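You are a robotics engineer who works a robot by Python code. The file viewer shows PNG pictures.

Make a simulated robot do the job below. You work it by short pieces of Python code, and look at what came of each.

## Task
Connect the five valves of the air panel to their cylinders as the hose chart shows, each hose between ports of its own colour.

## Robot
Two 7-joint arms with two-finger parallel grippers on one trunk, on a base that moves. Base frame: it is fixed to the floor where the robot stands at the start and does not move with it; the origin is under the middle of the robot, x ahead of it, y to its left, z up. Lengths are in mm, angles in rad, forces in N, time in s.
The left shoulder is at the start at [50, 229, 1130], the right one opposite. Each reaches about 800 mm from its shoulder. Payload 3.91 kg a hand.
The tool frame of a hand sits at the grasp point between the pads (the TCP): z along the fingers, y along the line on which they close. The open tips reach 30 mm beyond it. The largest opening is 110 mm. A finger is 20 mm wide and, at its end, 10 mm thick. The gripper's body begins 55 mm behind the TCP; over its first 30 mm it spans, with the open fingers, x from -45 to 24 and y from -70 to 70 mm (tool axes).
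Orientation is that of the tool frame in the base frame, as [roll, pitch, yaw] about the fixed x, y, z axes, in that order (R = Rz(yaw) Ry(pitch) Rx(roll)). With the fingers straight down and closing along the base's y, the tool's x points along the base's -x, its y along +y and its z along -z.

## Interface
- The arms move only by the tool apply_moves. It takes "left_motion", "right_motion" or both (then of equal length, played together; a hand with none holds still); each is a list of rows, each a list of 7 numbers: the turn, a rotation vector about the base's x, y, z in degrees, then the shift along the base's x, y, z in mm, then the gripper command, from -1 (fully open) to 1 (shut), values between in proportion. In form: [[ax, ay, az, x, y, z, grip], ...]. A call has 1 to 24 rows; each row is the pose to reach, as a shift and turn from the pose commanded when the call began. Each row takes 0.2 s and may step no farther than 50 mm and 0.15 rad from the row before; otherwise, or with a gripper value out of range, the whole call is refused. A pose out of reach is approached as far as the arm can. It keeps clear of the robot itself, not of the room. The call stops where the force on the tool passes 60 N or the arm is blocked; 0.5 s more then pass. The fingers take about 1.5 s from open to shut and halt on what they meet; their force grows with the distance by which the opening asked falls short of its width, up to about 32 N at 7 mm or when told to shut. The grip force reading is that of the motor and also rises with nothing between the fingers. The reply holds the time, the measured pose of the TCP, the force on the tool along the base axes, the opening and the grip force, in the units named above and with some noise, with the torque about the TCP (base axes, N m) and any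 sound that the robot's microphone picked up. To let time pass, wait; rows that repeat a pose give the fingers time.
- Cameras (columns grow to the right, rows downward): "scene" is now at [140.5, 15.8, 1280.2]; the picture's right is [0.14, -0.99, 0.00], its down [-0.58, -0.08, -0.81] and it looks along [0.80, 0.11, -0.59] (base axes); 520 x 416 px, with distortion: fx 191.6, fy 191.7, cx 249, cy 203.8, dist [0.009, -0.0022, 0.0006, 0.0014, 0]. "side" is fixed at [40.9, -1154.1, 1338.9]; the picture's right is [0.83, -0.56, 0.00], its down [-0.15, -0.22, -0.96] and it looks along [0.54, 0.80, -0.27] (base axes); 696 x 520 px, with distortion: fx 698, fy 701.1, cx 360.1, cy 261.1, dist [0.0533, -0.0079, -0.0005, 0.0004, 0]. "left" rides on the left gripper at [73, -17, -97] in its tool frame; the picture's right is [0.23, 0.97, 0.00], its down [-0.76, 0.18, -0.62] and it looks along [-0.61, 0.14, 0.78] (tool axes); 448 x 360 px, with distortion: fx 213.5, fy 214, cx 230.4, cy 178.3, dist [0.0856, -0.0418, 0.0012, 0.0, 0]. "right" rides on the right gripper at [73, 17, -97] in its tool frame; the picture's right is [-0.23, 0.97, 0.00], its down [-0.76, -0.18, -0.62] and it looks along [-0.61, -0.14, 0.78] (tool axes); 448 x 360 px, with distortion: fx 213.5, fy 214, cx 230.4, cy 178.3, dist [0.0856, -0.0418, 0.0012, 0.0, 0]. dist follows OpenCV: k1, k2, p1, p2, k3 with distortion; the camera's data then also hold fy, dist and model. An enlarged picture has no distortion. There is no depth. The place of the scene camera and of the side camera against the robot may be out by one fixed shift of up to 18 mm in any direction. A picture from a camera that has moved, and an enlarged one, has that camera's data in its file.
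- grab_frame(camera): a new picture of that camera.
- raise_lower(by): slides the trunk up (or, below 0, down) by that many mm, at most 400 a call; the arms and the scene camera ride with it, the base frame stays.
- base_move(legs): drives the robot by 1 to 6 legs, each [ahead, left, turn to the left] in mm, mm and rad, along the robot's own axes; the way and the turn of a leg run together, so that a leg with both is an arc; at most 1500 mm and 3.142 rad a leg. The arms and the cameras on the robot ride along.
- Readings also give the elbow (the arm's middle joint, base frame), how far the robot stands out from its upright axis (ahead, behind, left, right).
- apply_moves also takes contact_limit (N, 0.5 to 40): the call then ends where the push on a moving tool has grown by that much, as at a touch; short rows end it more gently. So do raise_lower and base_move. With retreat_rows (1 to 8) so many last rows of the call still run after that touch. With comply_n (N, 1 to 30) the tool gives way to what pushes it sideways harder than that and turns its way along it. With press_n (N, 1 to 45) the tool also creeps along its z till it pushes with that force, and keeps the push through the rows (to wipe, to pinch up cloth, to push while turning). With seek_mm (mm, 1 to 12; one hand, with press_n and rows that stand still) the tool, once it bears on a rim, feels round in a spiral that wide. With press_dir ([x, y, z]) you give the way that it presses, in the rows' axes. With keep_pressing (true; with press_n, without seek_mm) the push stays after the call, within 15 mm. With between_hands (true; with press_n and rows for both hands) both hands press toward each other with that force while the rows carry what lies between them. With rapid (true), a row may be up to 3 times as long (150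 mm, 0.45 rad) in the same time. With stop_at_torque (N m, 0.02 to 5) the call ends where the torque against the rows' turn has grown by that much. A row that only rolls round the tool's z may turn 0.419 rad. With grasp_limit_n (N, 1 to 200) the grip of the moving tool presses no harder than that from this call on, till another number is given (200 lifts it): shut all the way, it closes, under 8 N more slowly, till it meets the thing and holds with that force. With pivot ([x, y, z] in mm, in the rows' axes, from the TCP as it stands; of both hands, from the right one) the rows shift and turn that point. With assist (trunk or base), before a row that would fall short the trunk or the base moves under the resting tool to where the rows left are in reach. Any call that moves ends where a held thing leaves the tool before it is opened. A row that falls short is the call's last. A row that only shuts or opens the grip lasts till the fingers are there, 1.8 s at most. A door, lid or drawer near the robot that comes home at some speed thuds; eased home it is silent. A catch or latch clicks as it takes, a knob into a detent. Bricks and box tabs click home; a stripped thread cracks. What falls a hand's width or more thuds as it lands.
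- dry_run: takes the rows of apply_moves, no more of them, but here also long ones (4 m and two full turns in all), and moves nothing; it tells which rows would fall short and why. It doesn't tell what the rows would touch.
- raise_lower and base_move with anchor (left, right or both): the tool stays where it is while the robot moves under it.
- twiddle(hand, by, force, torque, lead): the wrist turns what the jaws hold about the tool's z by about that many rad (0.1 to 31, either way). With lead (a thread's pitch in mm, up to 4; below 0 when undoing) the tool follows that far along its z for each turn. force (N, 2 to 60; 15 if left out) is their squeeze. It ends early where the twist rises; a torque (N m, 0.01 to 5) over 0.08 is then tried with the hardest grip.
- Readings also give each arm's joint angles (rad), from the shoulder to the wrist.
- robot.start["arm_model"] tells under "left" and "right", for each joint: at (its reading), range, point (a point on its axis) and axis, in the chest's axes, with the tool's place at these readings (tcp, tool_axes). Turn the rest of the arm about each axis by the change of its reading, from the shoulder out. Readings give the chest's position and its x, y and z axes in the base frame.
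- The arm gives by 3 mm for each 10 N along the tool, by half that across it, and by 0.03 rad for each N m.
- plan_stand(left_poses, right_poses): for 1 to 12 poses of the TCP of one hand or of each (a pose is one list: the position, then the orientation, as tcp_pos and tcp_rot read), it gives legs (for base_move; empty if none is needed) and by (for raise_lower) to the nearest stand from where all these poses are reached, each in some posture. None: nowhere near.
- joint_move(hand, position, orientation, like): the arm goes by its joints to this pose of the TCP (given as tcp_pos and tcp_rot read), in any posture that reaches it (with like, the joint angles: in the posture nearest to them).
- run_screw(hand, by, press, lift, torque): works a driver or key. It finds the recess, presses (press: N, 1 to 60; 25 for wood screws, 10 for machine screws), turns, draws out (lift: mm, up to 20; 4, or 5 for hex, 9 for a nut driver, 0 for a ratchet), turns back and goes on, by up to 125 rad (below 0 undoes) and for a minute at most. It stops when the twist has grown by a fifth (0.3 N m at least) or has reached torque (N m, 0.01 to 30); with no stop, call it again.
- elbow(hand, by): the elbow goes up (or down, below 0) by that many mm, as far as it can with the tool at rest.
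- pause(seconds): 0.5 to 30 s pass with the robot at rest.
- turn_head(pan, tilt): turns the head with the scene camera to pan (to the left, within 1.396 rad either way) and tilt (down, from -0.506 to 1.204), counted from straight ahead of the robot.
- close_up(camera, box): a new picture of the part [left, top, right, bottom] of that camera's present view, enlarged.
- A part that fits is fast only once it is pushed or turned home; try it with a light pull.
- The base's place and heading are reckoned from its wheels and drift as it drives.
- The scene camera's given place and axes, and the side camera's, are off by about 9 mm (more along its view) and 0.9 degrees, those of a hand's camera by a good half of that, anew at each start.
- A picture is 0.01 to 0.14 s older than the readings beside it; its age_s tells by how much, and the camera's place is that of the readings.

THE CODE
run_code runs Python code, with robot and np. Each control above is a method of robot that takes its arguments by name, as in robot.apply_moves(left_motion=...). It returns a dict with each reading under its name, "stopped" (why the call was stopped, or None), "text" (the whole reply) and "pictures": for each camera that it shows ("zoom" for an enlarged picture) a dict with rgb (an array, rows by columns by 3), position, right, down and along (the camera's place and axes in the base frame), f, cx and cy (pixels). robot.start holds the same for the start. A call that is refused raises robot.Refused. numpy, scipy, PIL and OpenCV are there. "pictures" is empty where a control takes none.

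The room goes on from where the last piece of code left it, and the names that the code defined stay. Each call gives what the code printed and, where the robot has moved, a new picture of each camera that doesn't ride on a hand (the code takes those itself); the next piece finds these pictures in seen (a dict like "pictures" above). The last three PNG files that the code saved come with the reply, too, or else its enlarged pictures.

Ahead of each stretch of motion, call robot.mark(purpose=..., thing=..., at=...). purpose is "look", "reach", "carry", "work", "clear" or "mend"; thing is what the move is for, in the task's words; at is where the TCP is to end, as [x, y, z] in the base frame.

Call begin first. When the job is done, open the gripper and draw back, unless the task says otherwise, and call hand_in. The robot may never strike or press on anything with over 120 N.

Request:
begin()

```text
The code runs in /workdir/runs/start0.
clock: 0.0
left_tcp_pos: [316.6, 153.2, 1128.6]
left_tcp_rot: [-3.139, 0.002, 3.141]
left_wrist_force: [0.1, 0.5, -0.1]
left_torque: [-0.01, -0.03, 0.01]
left_gripper_width: 110.1
left_grasp_force: 0.0
left_joint angles: [1.803, 0.742, -1.133, 2.112, 2.056, -1.969, 1.508]
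left_elbow: [283.8, 424.6, 1195.4]
right_tcp_pos: [375.4, -181.3, 1217.4]
right_tcp_rot: [-3.14, 0.001, 3.139]
right_wrist_force: [0.4, -0.3, 0.4]
right_torque: [-0.02, -0.01, -0.01]
right_gripper_width: 110.1
right_grasp_force: 0.0
right_joint angles: [2.164, 0.721, -1.419, 1.712, -1.005, 2.011, -1.984]
right_elbow: [250.1, -418.4, 1271.0]
trunk travel left (down, up): [-350.0, 153.0]
robot x, y, heading: [-2.8, 3.2, 0.001]
stands out: [420.0, 295.0, 493.0, 484.0]
chest position: [-0.7, 0.2, 1130.2]
chest axes: [[1.0, 0.0, 0.0], [0.0, 1.0, 0.0], [0.0, 0.0, 1.0]]
head pan, tilt: [0.141, 0.632]
at 0 s; pictures: scene, side
```

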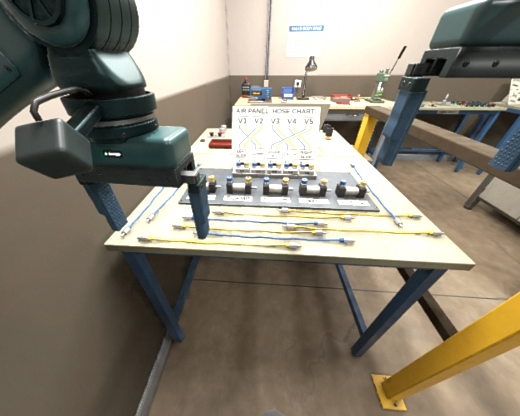

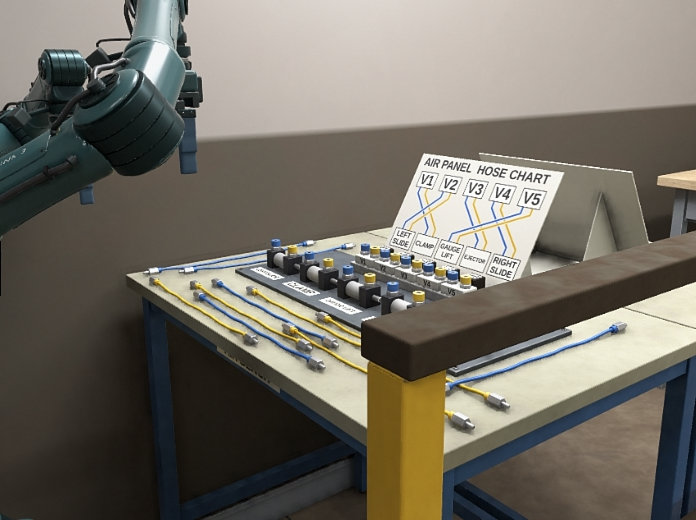

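```python
from PIL import Image
import cv2
print(robot.start.keys())
for k,v in robot.start['pictures'].items():
    print(k,{a:b for a,b in v.items() if a!='rgb'})
def save(p,name): Image.fromarray(p['rgb']).save(name)
r=robot.close_up(camera='scene',box=[220,95,340,191]); z1=r['pictures']['zoom']; save(z1,'a.png'); print({a:b for a,b in z1.items() if a!='rgb'},z1['rgb'].shape)
r=robot.close_up(camera='scene',box=[170,130,390,260]); z2=r['pictures']['zoom']; save(z2,'b.png')
r=robot.close_up(camera='side',box=[370,140,580,320]); z3=r['pictures']['zoom']; save(z3,'c.png')
print(r['text'])
print(robot.start['arm_model'])
```

```text
dict_keys(['stopped', 'text', 'clock', 'left_tcp_pos', 'left_tcp_rot', 'left_wrist_force', 'left_torque', 'left_gripper_width', 'left_grasp_force', 'left_joint angles', 'left_elbow', 'right_tcp_pos', 'right_tcp_rot', 'right_wrist_force', 'right_torque', 'right_gripper_width', 'right_grasp_force', 'right_joint angles', 'right_elbow', 'trunk travel left (down, up)', 'robot x, y, heading', 'stands out', 'chest position', 'chest axes', 'head pan, tilt', 'pictures', 'arm_model'])
scene {'position': array([ 140.5,   15.8, 1280.2]), 'right': array([ 0.1402, -0.9901,  0.    ]), 'down': array([-0.5845, -0.0828, -0.8071]), 'along': array([ 0.7992,  0.1132, -0.5904]), 'f': 191.6, 'cx': 249.0, 'cy': 203.8, 'fy': 191.7, 'dist': array([ 0.009 , -0.0022,  0.0006,  0.0014,  0.    ]), 'model': 'radial', 'age_s': 0.015}
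right {'position': array([ 302.2, -165. , 1314.7]), 'right': array([0.2276, 0.9737, 0.0018]), 'down': array([ 0.7605, -0.1788,  0.6243]), 'along': array([ 0.6082, -0.1408, -0.7813]), 'f': 213.5, 'cx': 230.4, 'cy': 178.3, 'fy': 214.0, 'dist': array([ 0.0856, -0.0418,  0.0012,  0.    ,  0.    ]), 'model': 'radial', 'age_s': 0.046}
left {'position': array([ 244.4,  136.6, 1226.3]), 'right': array([-0.2254,  0.9742, -0.0013]), 'down': array([0.7623, 0.1773, 0.6225]), 'along': array([ 0.6067,  0.1393, -0.7827]), 'f': 213.5, 'cx': 230.4, 'cy': 178.3, 'fy': 214.0, 'dist': array([ 0.0856, -0.0418,  0.0012,  0.    ,  0.    ]), 'model': 'radial', 'age_s': 0.046}
side {'position': array([   40.9, -1154.1,  1338.9]), 'right': array([ 0.8281, -0.5606,  0.    ]), 'down': array([-0.1522, -0.2248, -0.9624]), 'along': array([ 0.5396,  0.7969, -0.2715]), 'f': 698.0, 'cx': 360.1, 'cy': 261.1, 'fy': 701.1, 'dist': array([ 0.0533, -0.0079, -0.0005,  0.0004,  0.    ]), 'model': 'radial', 'age_s': 0.033}
{'position': array([ 140.5,   15.8, 1280.2]), 'right': array([ 0.1402, -0.9901,  0.    ]), 'down': array([-0.5845, -0.0828, -0.8071]), 'along': array([ 0.7992,  0.1132, -0.5904]), 'f': 832.3, 'cx': 126.1, 'cy': 472.2, 'age_s': 0.015} (417, 520, 3)
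2.89 times; it has an f, cx and cy of its own
{'left': {'at': [1.80293, 0.74194, -1.13254, 2.11115, 2.05652, -1.96838, 1.50831], 'range': [[-1.15192, 2.96706], [-0.40143, 2.56563], [-2.56563, 2.56563], [0.03491, 2.51327], [-2.86234, 2.86234], [-2.00713, 2.00713], [-3.00197, 3.00197]], 'point': [[50.0, 164.6, 0.0], [50.0, 229.0, 0.0], [116.7, 291.8, 15.8], [282.4, 425.1, 63.7], [305.3, 341.5, 109.5], [317.1, 153.8, 188.5], [317.1, 153.8, 133.5]], 'axis': [[0.0, -1.0, 0.0], [-0.2301, 0.0, 0.9732], [-0.7174, -0.6757, -0.1696], [0.4874, -0.3128, -0.8152], [-0.0578, 0.92, -0.3876], [-0.998, -0.0627, 0.0], [0.0, 0.0004, 1.0]], 'slides': [False, False, False, False, False, False, False], 'tcp': [317.1, 153.8, -1.5], 'tool_axes': [[-1.0, -0.0001, 0.0], [-0.0001, 1.0, -0.0004], [0.0, -0.0004, -1.0]]}, 'right': {'at': [2.16403, 0.72134, -1.41948, 1.71234, -1.00514, 2.00992, -1.98444], 'range': [[-1.15192, 2.96706], [-0.40143, 2.56563], [-2.56563, 2.56563], [0.03491, 2.51327], [-2.86234, 2.86234], [-2.00713, 2.00713], [-3.00197, 3.00197]], 'point': [[50.0, -164.6, 0.0], [50.0, -229.0, 0.0], [107.9, -290.4, 39.0], [252.2, -418.9, 139.9], [300.8, -350.4, 190.5], [375.2, -181.4, 277.4], [375.2, -181.4, 222.4]], 'axis': [[0.0, -1.0, 0.0], [0.559, 0.0, -0.8291], [0.6226, -0.6604, 0.4198], [-0.6352, -0.1132, 0.764], [0.3647, 0.828, 0.4259], [-0.9152, 0.4029, 0.0003], [0.0, 0.0008, -1.0]], 'slides': [False, False, False, False, False, False, False], 'tcp': [375.2, -181.3, 87.4], 'tool_axes': [[-1.0, 0.001, 0.0], [0.001, 1.0, 0.0008], [0.0, 0.0008, -1.0]]}}
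at 0 s; pictures: a.png, b.png, c.png
```

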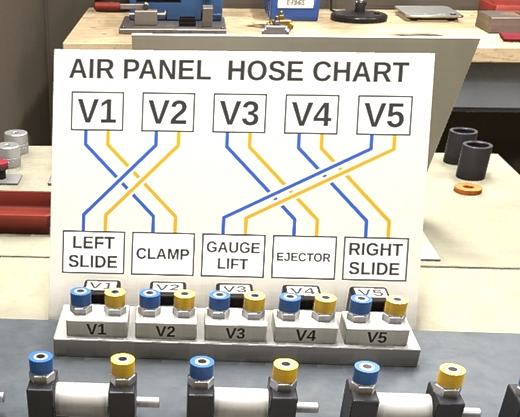

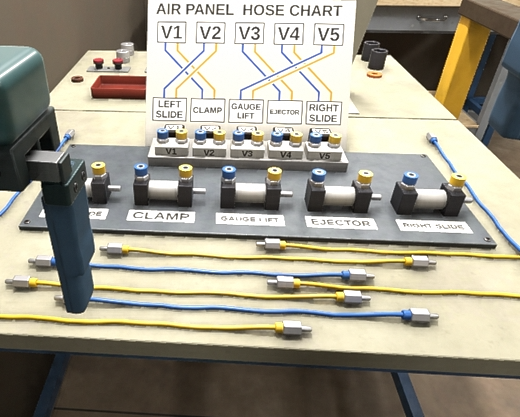

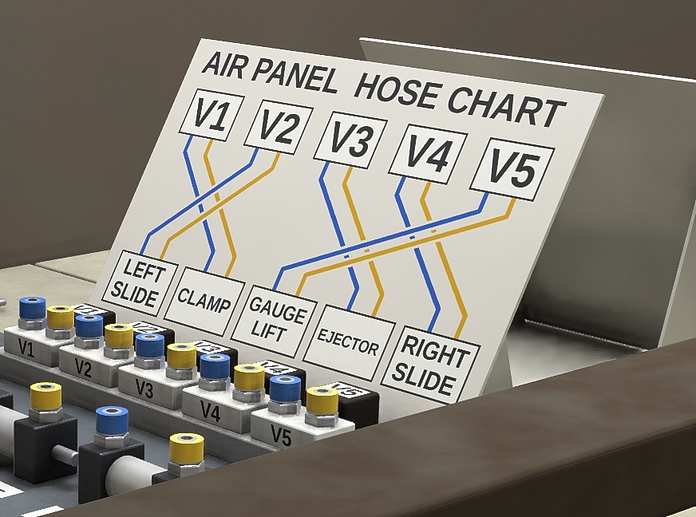

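```python
r=robot.close_up(camera='side',box=[130,220,370,400]); z1=r['pictures']['zoom']; save(z1,'a.png')
r=robot.close_up(camera='side',box=[260,300,376,387]); z2=r['pictures']['zoom']; save(z2,'b.png')
r=robot.close_up(camera='side',box=[420,290,660,470]); z3=r['pictures']['zoom']; save(z3,'c.png')
```

```text
at 0 s; pictures: a.png, b.png, c.png
```

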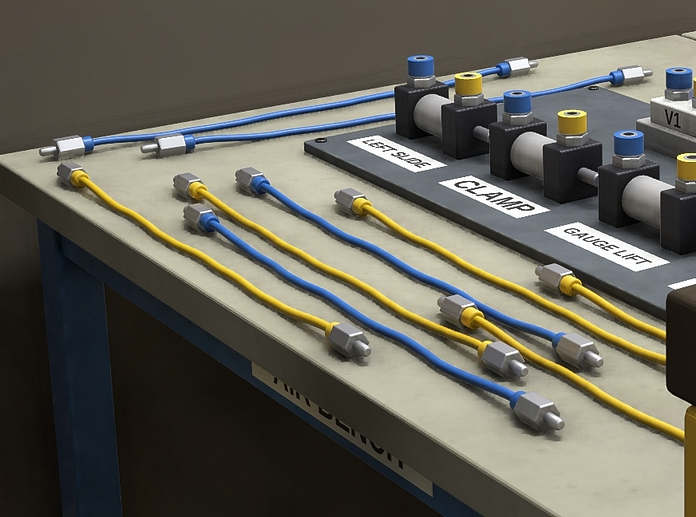

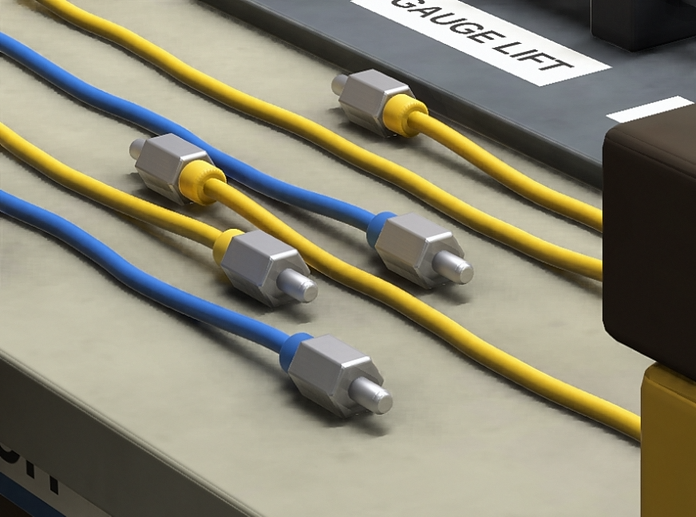

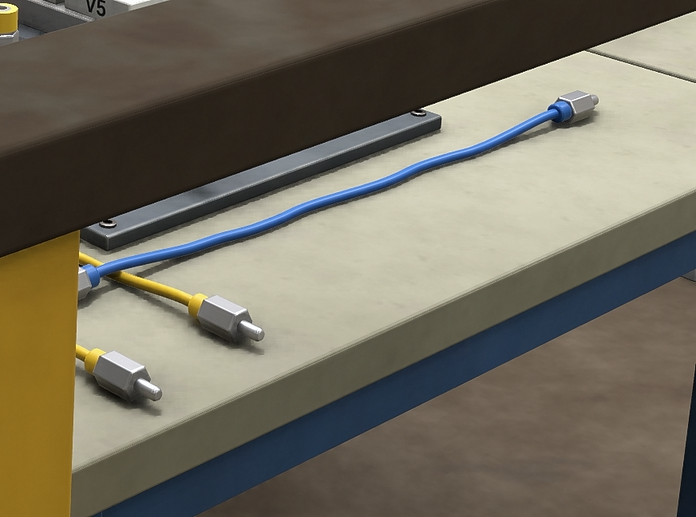

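```python
r=robot.grab_frame(camera='left'); L=r['pictures']['left']; Image.fromarray(L['rgb']).resize((896,720),Image.LANCZOS).save('a.png')
r=robot.grab_frame(camera='right'); R_=r['pictures']['right']; Image.fromarray(R_['rgb']).resize((896,720),Image.LANCZOS).save('b.png')
r=robot.grab_frame(camera='scene'); S=r['pictures']['scene']; Image.fromarray(S['rgb']).resize((1040,832),Image.LANCZOS).save('c.png')
```

```text
at 0 s; pictures: a.png, b.png, c.png
```

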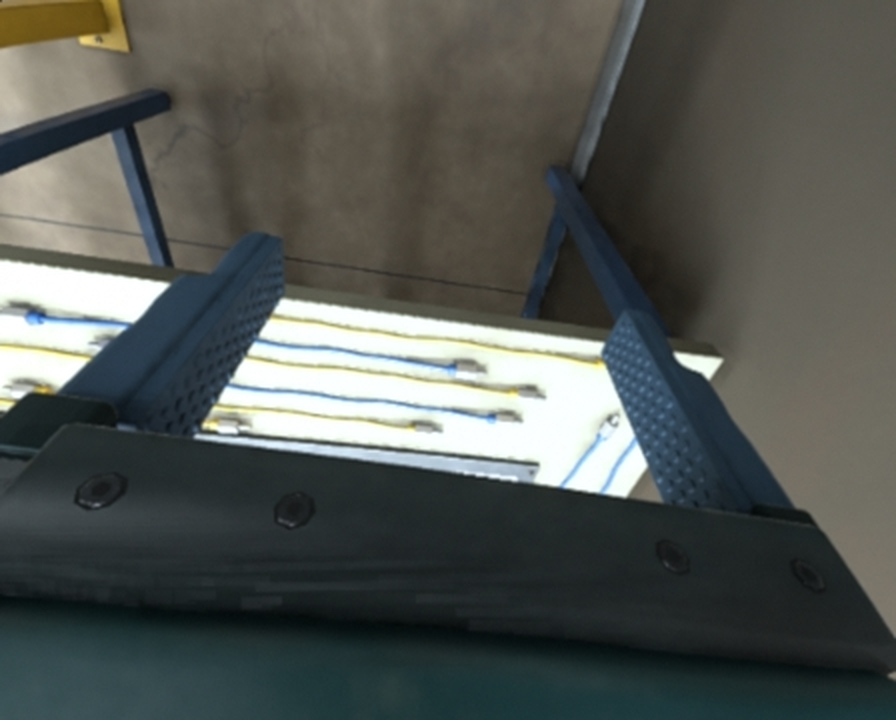

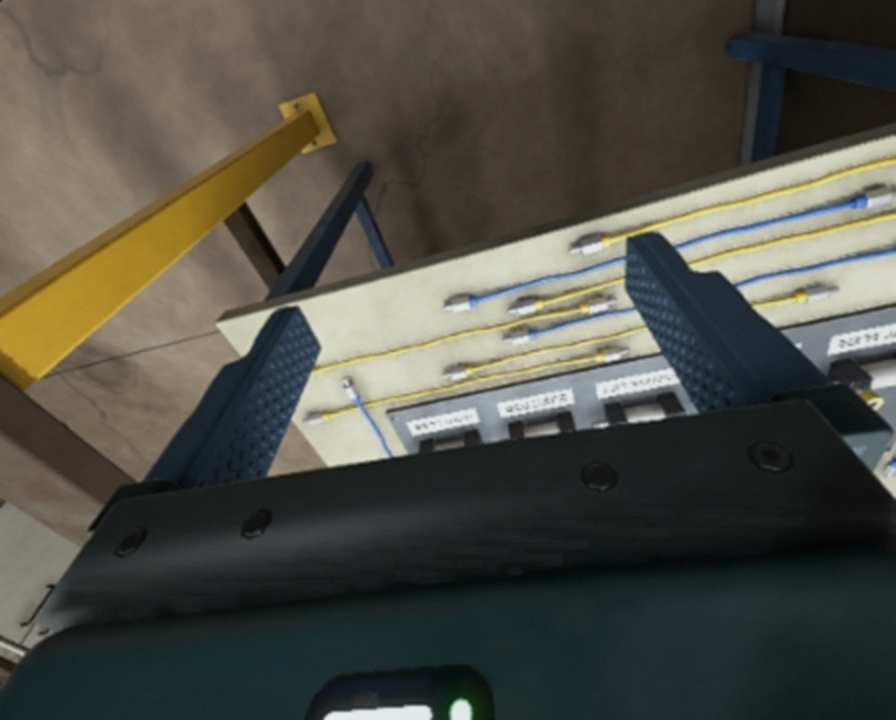

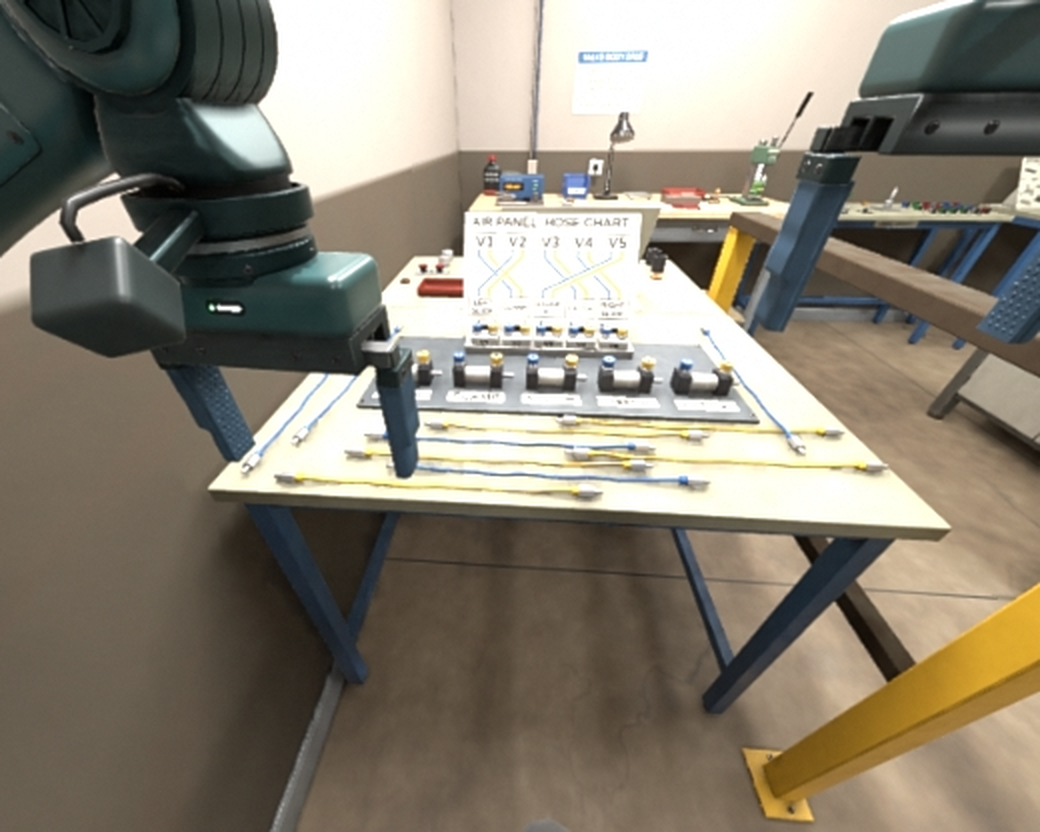

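```python
from scipy.spatial.transform import Rotation as Rot
from PIL import ImageDraw
np.set_printoptions(precision=1,suppress=True,linewidth=150)
def ray(p,u,v):
    fx=p['f']; fy=p.get('fy',fx)
    if 'dist' in p and p['dist'] is not None:
        K=np.array([[fx,0,p['cx']],[0,fy,p['cy']],[0,0,1.]])
        x,y=cv2.undistortPoints(np.array([[[u,v]]],float),K,np.array(p['dist'],float))[0,0]
    else:
        x=(u-p['cx'])/fx; y=(v-p['cy'])/fy
    d=x*np.array(p['right'])+y*np.array(p['down'])+np.array(p['along'])
    return np.array(p['position'],float),d/np.linalg.norm(d)
def proj(p,X):
    X=np.array(X,float)-p['position']
    c=np.array([X@p['right'],X@p['down'],X@p['along']])
    fx=p['f']; fy=p.get('fy',fx)
    if 'dist' in p and p['dist'] is not None:
        K=np.array([[fx,0,p['cx']],[0,fy,p['cy']],[0,0,1.]])
        return cv2.projectPoints(c[None],np.zeros(3),np.zeros(3),K,np.array(p['dist'],float))[0][0,0]
    return np.array([p['cx']+fx*c[0]/c[2],p['cy']+fy*c[1]/c[2]])
def onz(p,u,v,z):
    o,d=ray(p,u,v); return o+d*(z-o[2])/d[2]
def tri(rays):
    A=np.zeros((3,3));b=np.zeros(3)
    for o,d in rays:
        M=np.eye(3)-np.outer(d,d);A+=M;b+=M@o
    X=np.linalg.solve(A,b)
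    return X,[float(np.linalg.norm(np.cross(X-o,d))) for o,d in rays]
def zoom(cam,box):
    return robot.close_up(camera=cam,box=[int(b) for b in box])['pictures']['zoom']
def show(p,name,scale=2,grid=50,pts=None):
    im=Image.fromarray(p['rgb']); w,h=im.size
    im=im.resize((int(w*scale),int(h*scale)),Image.BICUBIC); d=ImageDraw.Draw(im)
    if grid:
        for x in range(0,w,grid):
            d.line([((x+.5)*scale,0),((x+.5)*scale,8)],fill=(255,0,0)); d.text(((x+.5)*scale+2,8),str(x),fill=(255,0,0))
        for y in range(0,h,grid):
            d.line([(0,(y+.5)*scale),(8,(y+.5)*scale)],fill=(255,0,0)); d.text((10,(y+.5)*scale-4),str(y),fill=(255,0,0))
    if pts is not None:
        for X in pts:
            u,v=(proj(p,X)+.5)*scale
            d.line([(u-5,v),(u+5,v)],fill=(255,0,255)); d.line([(u,v-5),(u,v+5)],fill=(255,0,255))
    im.save(name)
sA=zoom('scene',[195,150,285,222]); show(sA,'a.png')
sB=zoom('scene',[285,150,375,222]); show(sB,'b.png')
dA=zoom('side',[255,215,415,335]); show(dA,'c.png',1.5)
```

```text
at 0 s; pictures: a.png, b.png, c.png
```

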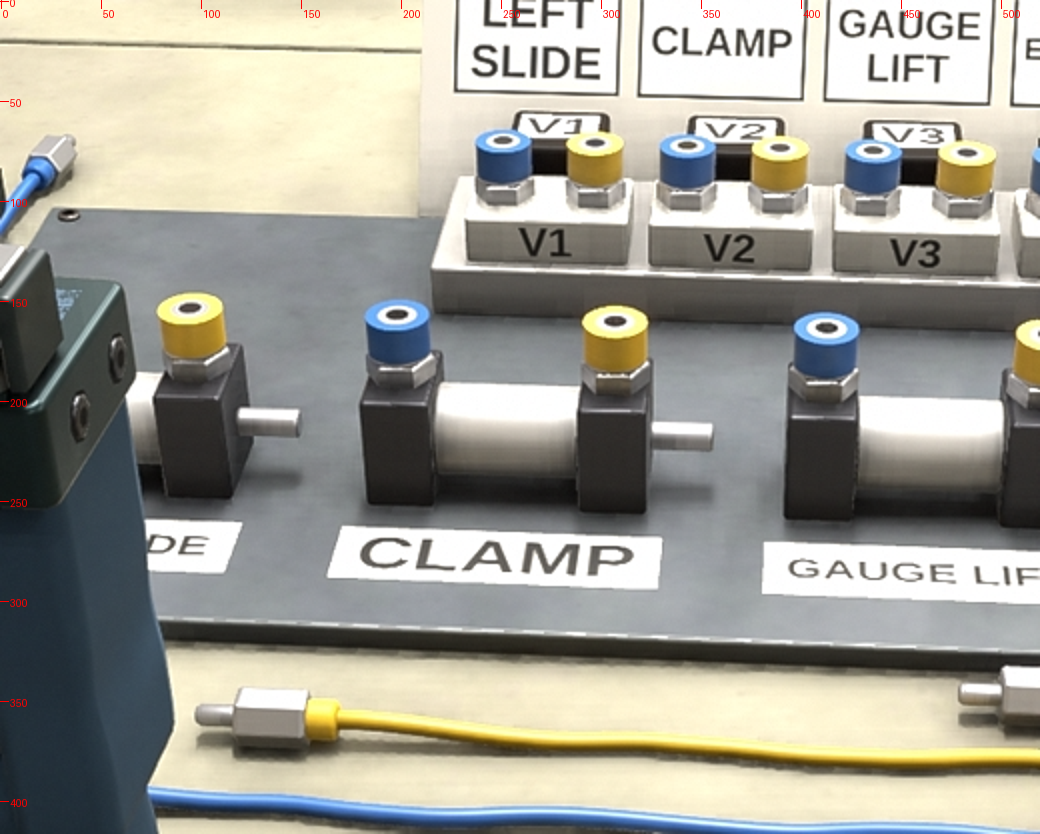

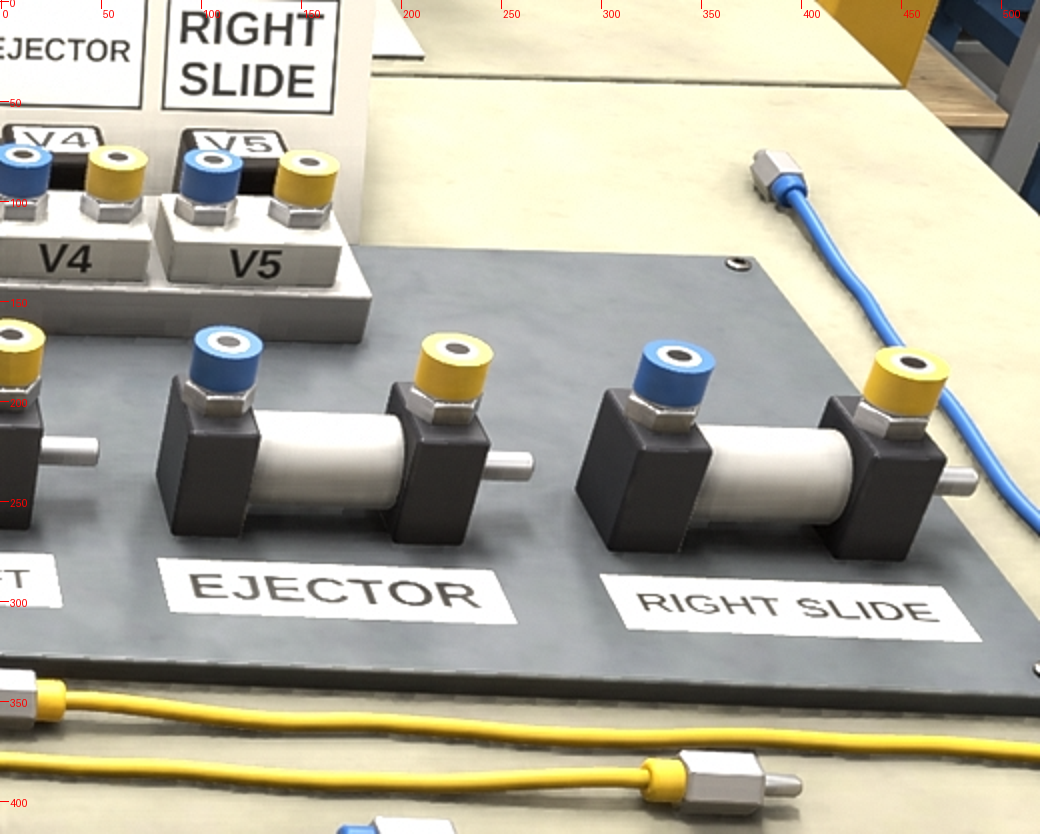

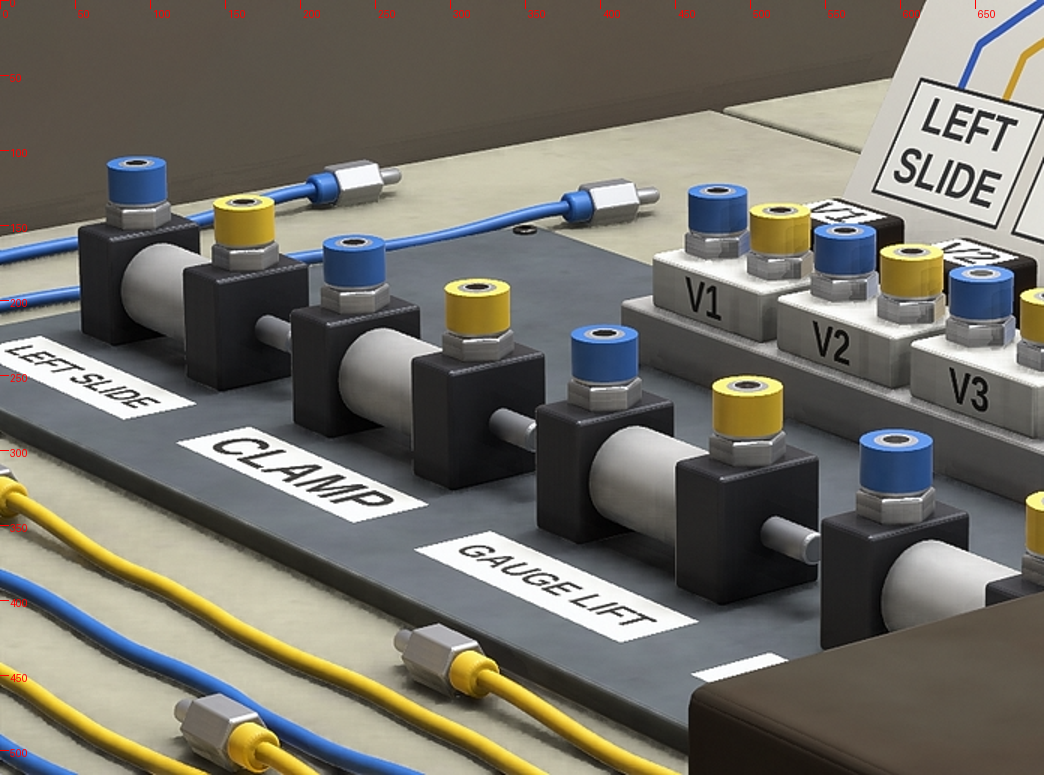

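```python
def px(u,v,s=2): return (u/s-.5,v/s-.5)
obs={'LSy':((sA,191,308),(244,202)),'CLb':((sA,398,315),(354,242)),'CLy':((sA,615,321),(477,287)),'GLb':((sA,826,328),(604,334)),'GLy':((sB,11,334),(748,385)),'EJb':((sB,228,342),(896,440)),
'V1b':((sA,504,141),(718,190)),'V1y':((sA,595,143),(780,210)),'V2b':((sA,688,146),(845,231)),'V2y':((sA,780,148),(912,251)),'V3b':((sA,873,151),(982,273))}
for k,((p,u,v),(a,b)) in obs.items():
    X,e=tri([ray(p,*px(u,v)),ray(dA,*px(a,b,1.5))]); print(k,X,np.round(e,1))
sC=zoom('scene',[110,190,200,262]); show(sC,'a.png')
sD=zoom('scene',[265,195,355,267]); show(sD,'b.png')
sE=zoom('scene',[365,185,455,257]); show(sE,'c.png')
```

```text
LSy [802.4 261.9 918.8] [5.8 5.8]
CLb [806.6 189.2 919.2] [5.8 5.8]
CLy [811.5 114.1 919.6] [5.5 5.5]
GLb [816.1  42.  919.8] [5.3 5.3]
GLy [821.1 -33.4 920.4] [5.3 5.3]
EJb [ 825.6 -105.4  920.4] [5.2 5.2]
V1b [956.6 180.2 918.3] [5.8 5.8]
V1y [958.9 143.7 918.5] [5.6 5.6]
V2b [961.1 106.7 918.5] [5.5 5.5]
V2y [963.6  70.2 918.9] [5.6 5.6]
V3b [966.2  33.6 918.8] [5.6 5.6]
at 0 s; pictures: a.png, b.png, c.png
```

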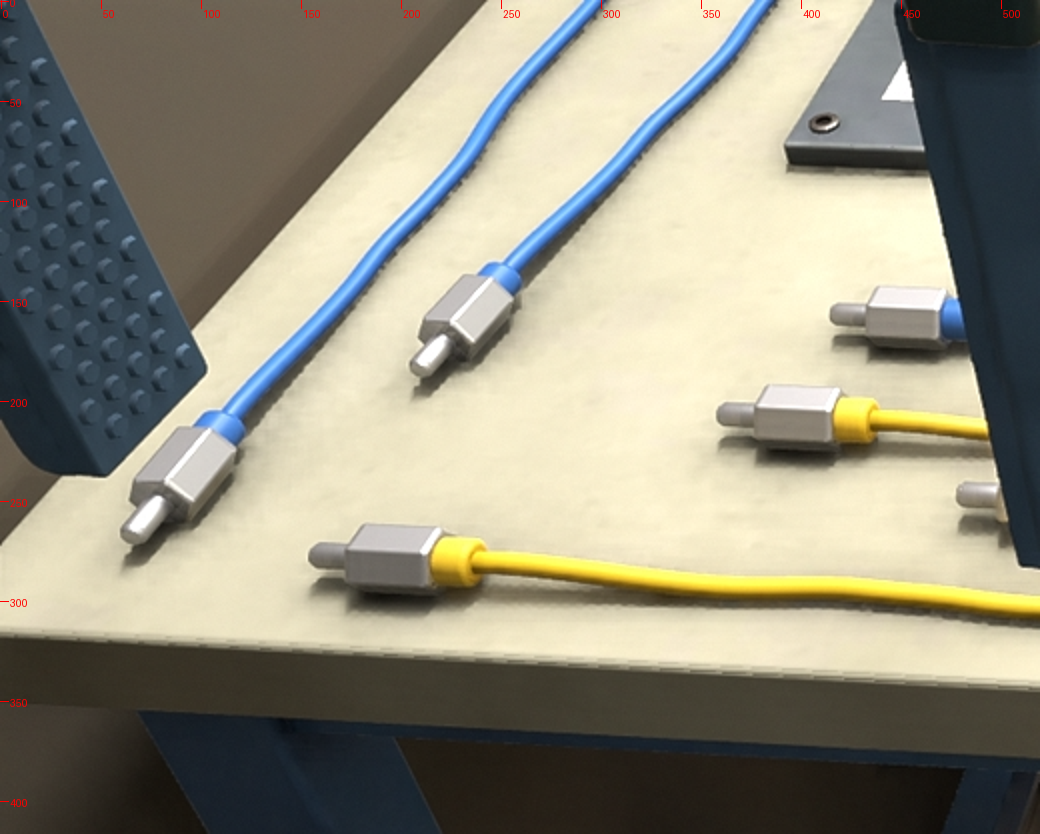

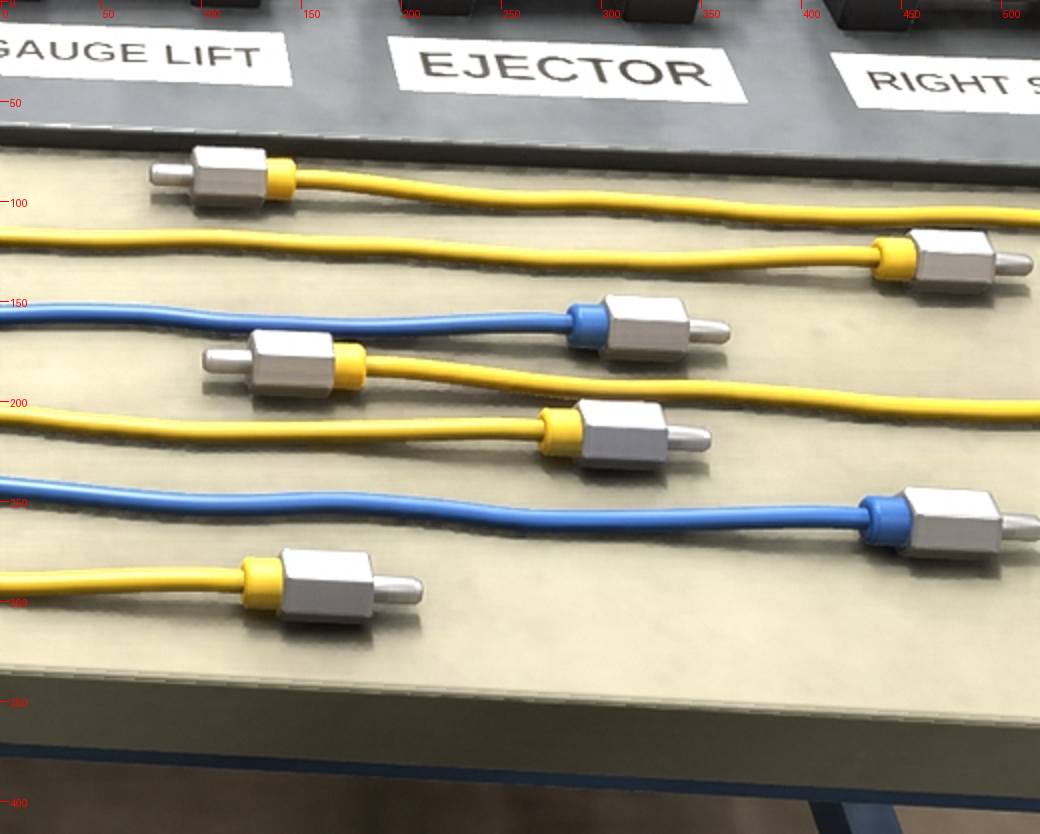

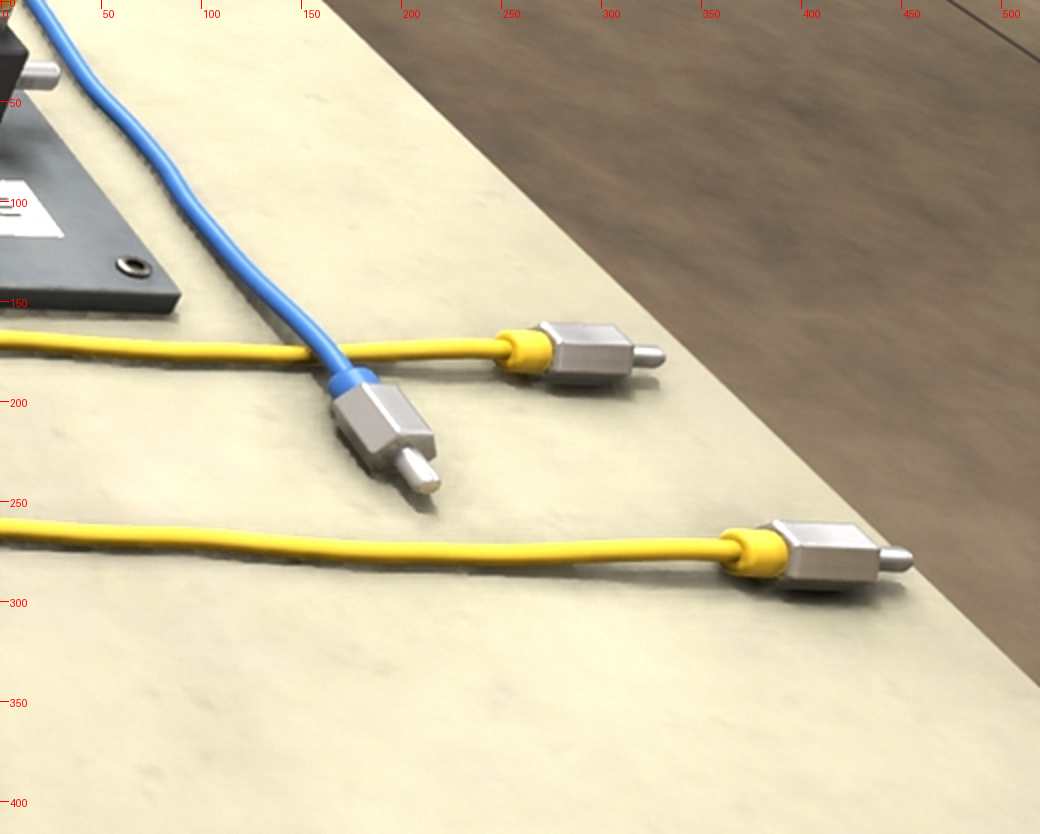

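```python
dB=zoom('side',[135,235,255,325]); show(dB,'a.png',1.5)
dC=zoom('side',[230,295,350,385]); show(dC,'b.png',1.5)
sF=zoom('scene',[150,140,240,212]); show(sF,'c.png')
```

```text
at 0 s; pictures: a.png, b.png, c.png
```

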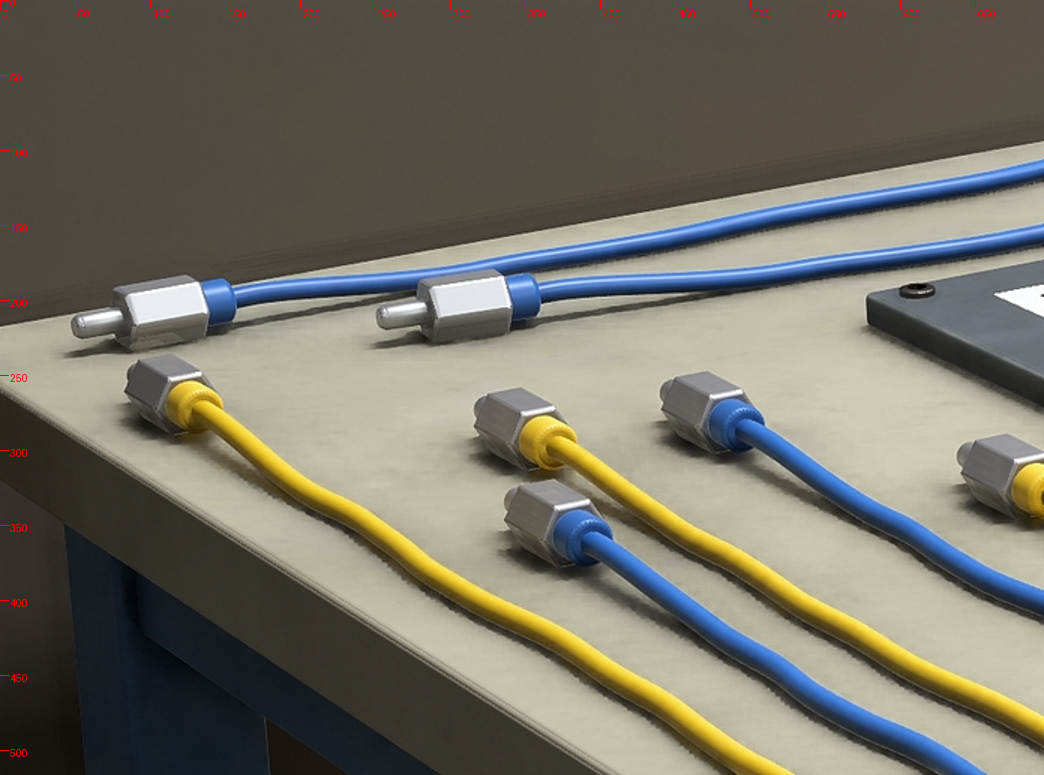

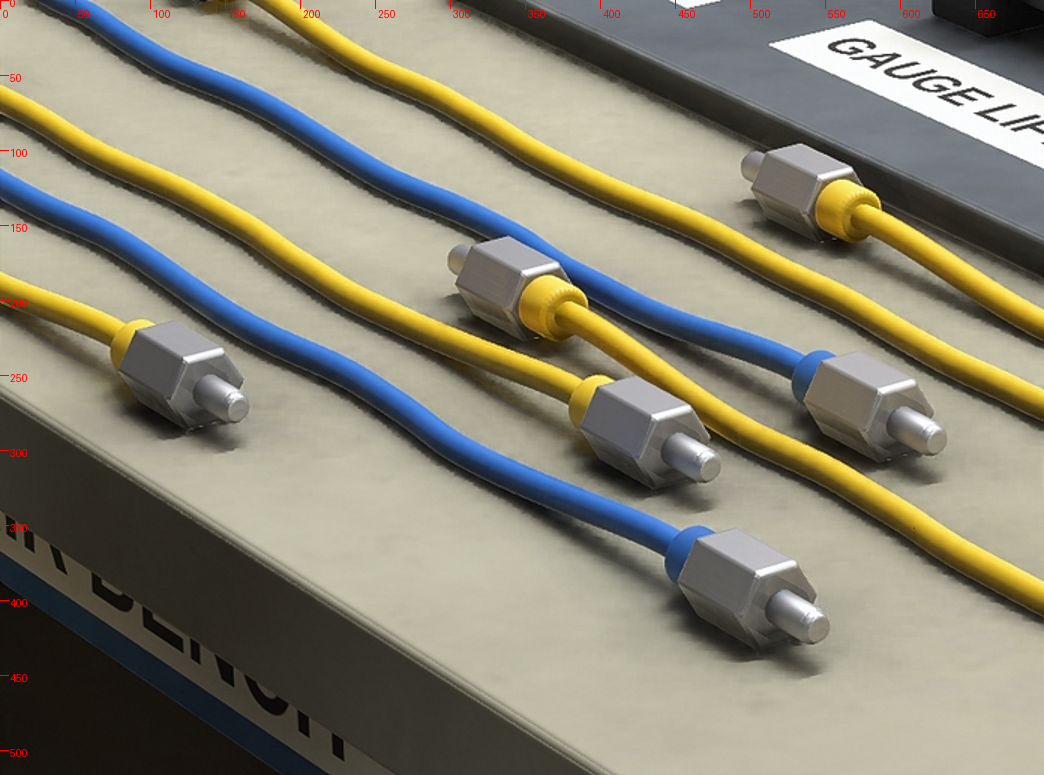

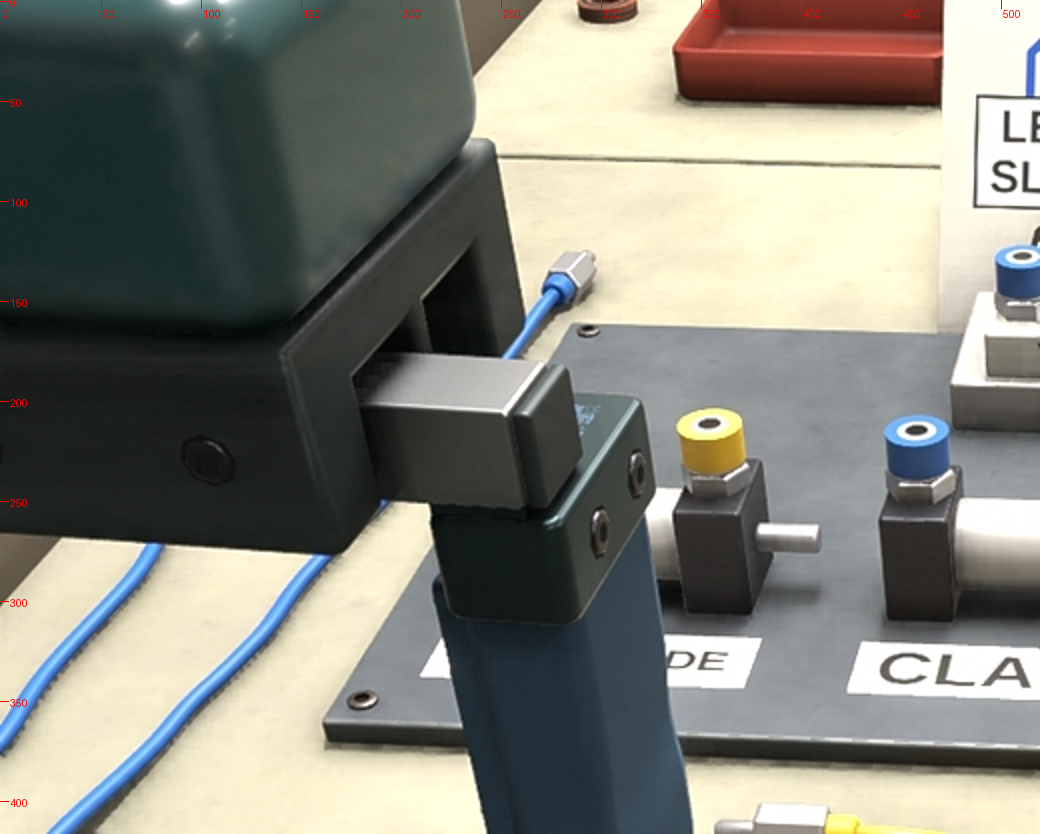

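```python
lA=zoom('left',[180,140,370,292]); show(lA,'a.png',2)
rA=zoom('right',[200,100,370,236]); show(rA,'b.png',2)
dD=zoom('side',[420,310,640,475]); show(dD,'c.png',1.5)
```

```text
at 0 s; pictures: a.png, b.png, c.png
```

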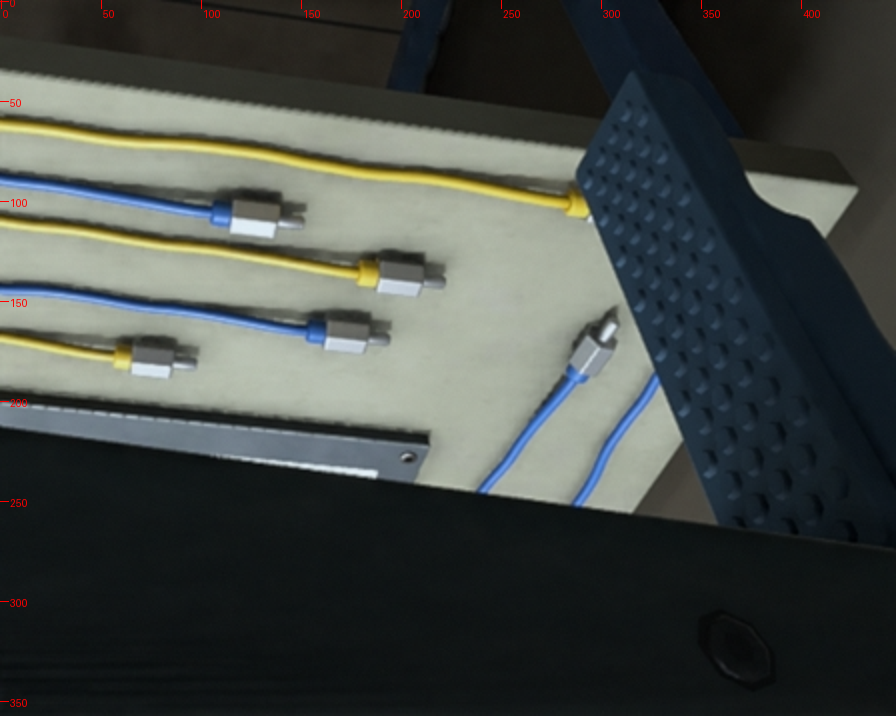

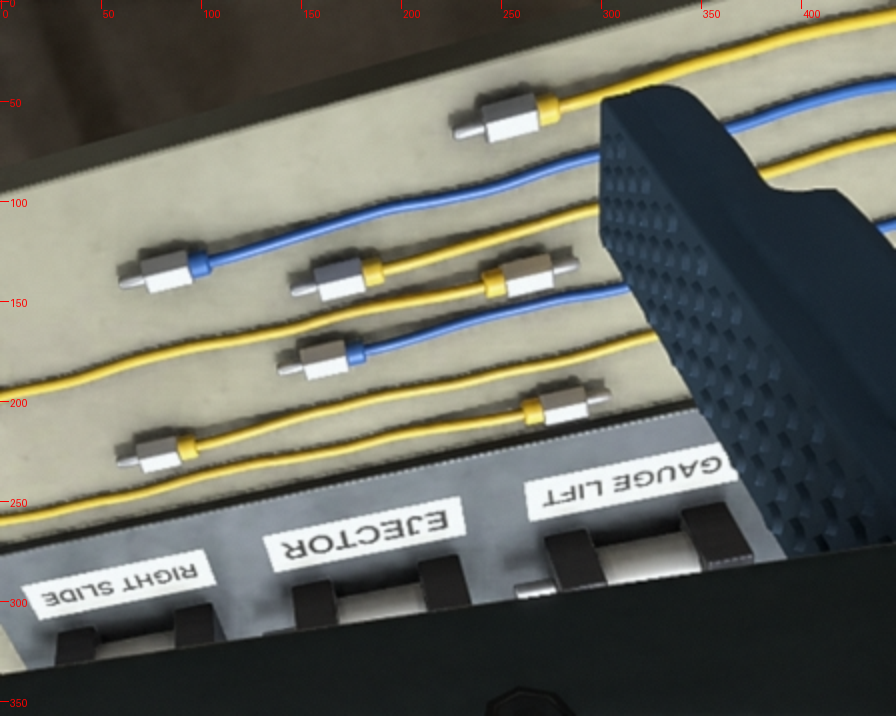

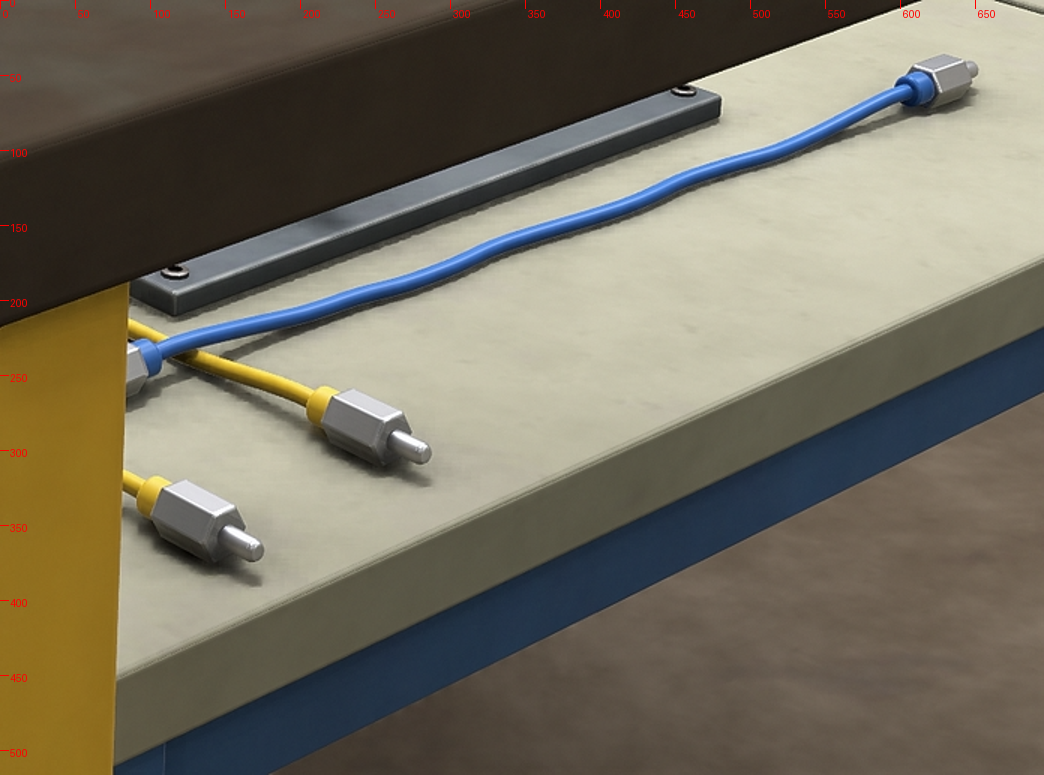

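```python
from scipy.optimize import least_squares
O={}
def ob(name,*L):
    O.setdefault(name,[])
    for cam,p,u,v,s in L: O[name].append((cam,p,px(u,v,s)))
for k,((p,u,v),(a,b)) in obs.items(): ob(k,('scene',p,u,v,2),('side',dA,a,b,1.5))
# hex centres
ob('H1L',('scene',sC,394,558,2),('side',dB,168,394,1.5))
ob('H1R',('scene',sD,325,586,2),('side',dC,181,375,1.5),('right',rA,511,118,2))
ob('H2L',('side',dB,552,523,1.5),('left',lA,255,218,2))
ob('H2R',('scene',sD,952,523,2),('side',dC,748,589,1.5),('right',rA,167,271,2))
ob('H3L',('scene',sC,799,417,2),('side',dB,519,429,1.5),('left',lA,401,278,2))
ob('H3R',('scene',sD,623,435,2),('side',dC,645,432,1.5),('right',rA,339,279,2))
ob('H4L',('scene',sD,291,363,2),('side',dC,511,287,1.5),('right',rA,527,275,2))
ob('H4R',('scene',sE,824,555,2),('side',dD,198,520,1.5))
ob('H5L',('scene',sC,909,317,2),('side',dB,705,412,1.5),('left',lA,346,335,2))
ob('H5R',('scene',sD,646,328,2),('side',dC,870,406,1.5),('right',rA,324,360,2))
ob('H6L',('scene',sA,271,718,2),('left',lA,152,360,2))
ob('H6R',('scene',sD,952,261,2),('right',rA,158,454,2))
ob('H7L',('scene',sD,229,176,2),('side',dC,806,192,1.5),('right',rA,564,405,2))
ob('H7R',('scene',sE,586,354,2),('side',dD,367,426,1.5))
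ob('H8F',('scene',sB,777,174,2),('side',dD,942,81,1.5))
ob('H9N',('scene',sC,466,316,2),('side',dB,464,306,1.5),('left',lA,593,351,2))
ob('H9F',('scene',sA,52,158,2),('side',dA,613,202,1.5))
ob('H10N',('scene',sC,184,471,2),('side',dB,161,312,1.5))
ob('scrFL',('scene',sC,824,122,2),('side',dB,917,290,1.5),('left',lA,408,457,2))
ob('scrBL',('scene',sA,69,215,2),('side',dA,525,229,1.5))
ob('scrBR',('scene',sB,738,263,2),('side',dD,684,90,1.5))
ob('scrFR',('scene',sE,133,266,2),('side',dD,174,271,1.5))
cams=['scene','side','left','right']; names=list(O)
def adj(p,c):
    q=dict(p); Rm=Rot.from_rotvec(c[3:]).as_matrix()
    q['position']=np.array(p['position'])+c[:3]
    for k in('right','down','along'): q[k]=Rm@np.array(p[k])
    return q
X0=np.array([tri([ray(p,*uv) for c,p,uv in O[n]])[0] for n in names])
sig={'scene':(7,.010),'side':(7,.010),'left':(3,.005),'right':(3,.005)}
def res(x):
    C={c:x[6*i:6*i+6] for i,c in enumerate(cams)}; X=x[24:-2].reshape(-1,3); r=[]
    for n,P in zip(names,X):
        for c,p,uv in O[n]: r+=list((proj(adj(p,C[c]),P)-uv)/0.6)
        if n[0]=='H': r.append((P[2]-x[-2])/0.3)
        if n in obs and n[0]!='V': r.append((P[2]-x[-1])/0.2)
    for c in cams: r+=list(C[c][:3]/sig[c][0])+list(C[c][3:]/sig[c][1])
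    return np.array(r)
sol=least_squares(res,np.r_[np.zeros(24),X0.ravel(),860,920],x_scale='jac')
x=sol.x; C0={c:x[6*i:6*i+6] for i,c in enumerate(cams)}; P0=dict(zip(names,x[24:-2].reshape(-1,3)))
print(np.sqrt(np.mean(sol.fun**2)),x[-2:])
for c in cams: print(c,C0[c][:3],np.degrees(C0[c][3:]).round(2).tolist())
for n in names: print(n,P0[n])
zp=x[-2]
def sc(p,u,v,z,s=2,cam='scene'): return onz(adj(p,C0[cam]),*px(u,v,s),z)
P0['H8N']=sc(sE,385,428,zp); P0['H10F']=sc(dA,355,183,zp,1.5,'side')
print(P0['H8N'],P0['H10F'])
for h,a,b in [(f'H{i}','L','R') for i in range(1,8)]+[(f'H{i}','N','F') for i in (8,9,10)]:
    print(h,np.linalg.norm(P0[h+a]-P0[h+b]).round(0),np.degrees(np.arctan2(*(P0[h+a]-P0[h+b])[1::-1])).round(1))
# plug dims H1R
for u,v in [(243,583),(281,584),(372,588),(423,590)]: print(sc(sD,u,v,zp))
```

```text
0.463664806949769 [857.7 925.4]
scene [ 2.6 -7.2  2.2] [0.19, -0.22, -0.67]
side [ -2.2   1.7 -12.1] [0.25, -0.13, -0.08]
left [-0.   1.4 -0.8] [0.44, -0.31, -0.04]
right [-0.  -0.4  2.6] [-0.09, -0.04, 0.29]
LSy [795.  244.2 925.4]
CLb [799.1 172.8 925.4]
CLy [803.7  98.9 925.4]
GLb [807.9  27.7 925.3]
GLy [812.8 -46.6 925.4]
EJb [ 816.8 -117.9  925.2]
V1b [945.  161.7 925.8]
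V1y [947.3 125.9 925.7]
V2b [949.5  89.5 925.4]
V2y [951.9  53.7 925.6]
V3b [954.4  17.7 925.4]
H1L [508.7 378.3 857.5]
H1R [536.2 -67.9 857.5]
H2L [551.3 216.7 857.7]
H2R [ 577.6 -228.8  857.6]
H3L [573.7 295.9 857.6]
H3R [ 600.  -150.2  857.8]
H4L [616.9 -62.9 857.9]
H4R [ 643.9 -507.4  857.9]
H5L [619.1 281.5 857.9]
H5R [ 645.3 -163.7  857.7]
H6L [660.8 187.  857.8]
H6R [ 686.9 -258.3  857.7]
H7L [700.7 -47.3 857.9]
H7R [ 727.4 -492.1  857.9]
H8F [1132.8 -402.5  857.5]
H9N [603.5 413.1 857.7]
H9F [1051.8  393.9  857.7]
H10N [531.9 454.1 857.7]
scrFL [709.1 345.9 861. ]
scrBL [988.8 363.6 861.4]
scrBR [1033.1 -357.3  860.4]
scrFR [ 753.1 -374.   860.1]
[ 684.3 -416.7  857.7] [978.2 482.7 857.7]
H1 447.0 93.5
H2 446.0 93.4
H3 447.0 93.4
H4 445.0 93.5
H5 446.0 93.4
H6 446.0 93.4
H7 446.0 93.4
H8 449.0 -178.2
H9 449.0 177.6
H10 447.0 -176.3
[534.2 -47.5 857.7]
[535.1 -56.9 857.7]
[536.6 -79.3 857.7]
[537.5 -91.9 857.7]
at 0 s; pictures: none, as the robot has not moved
```

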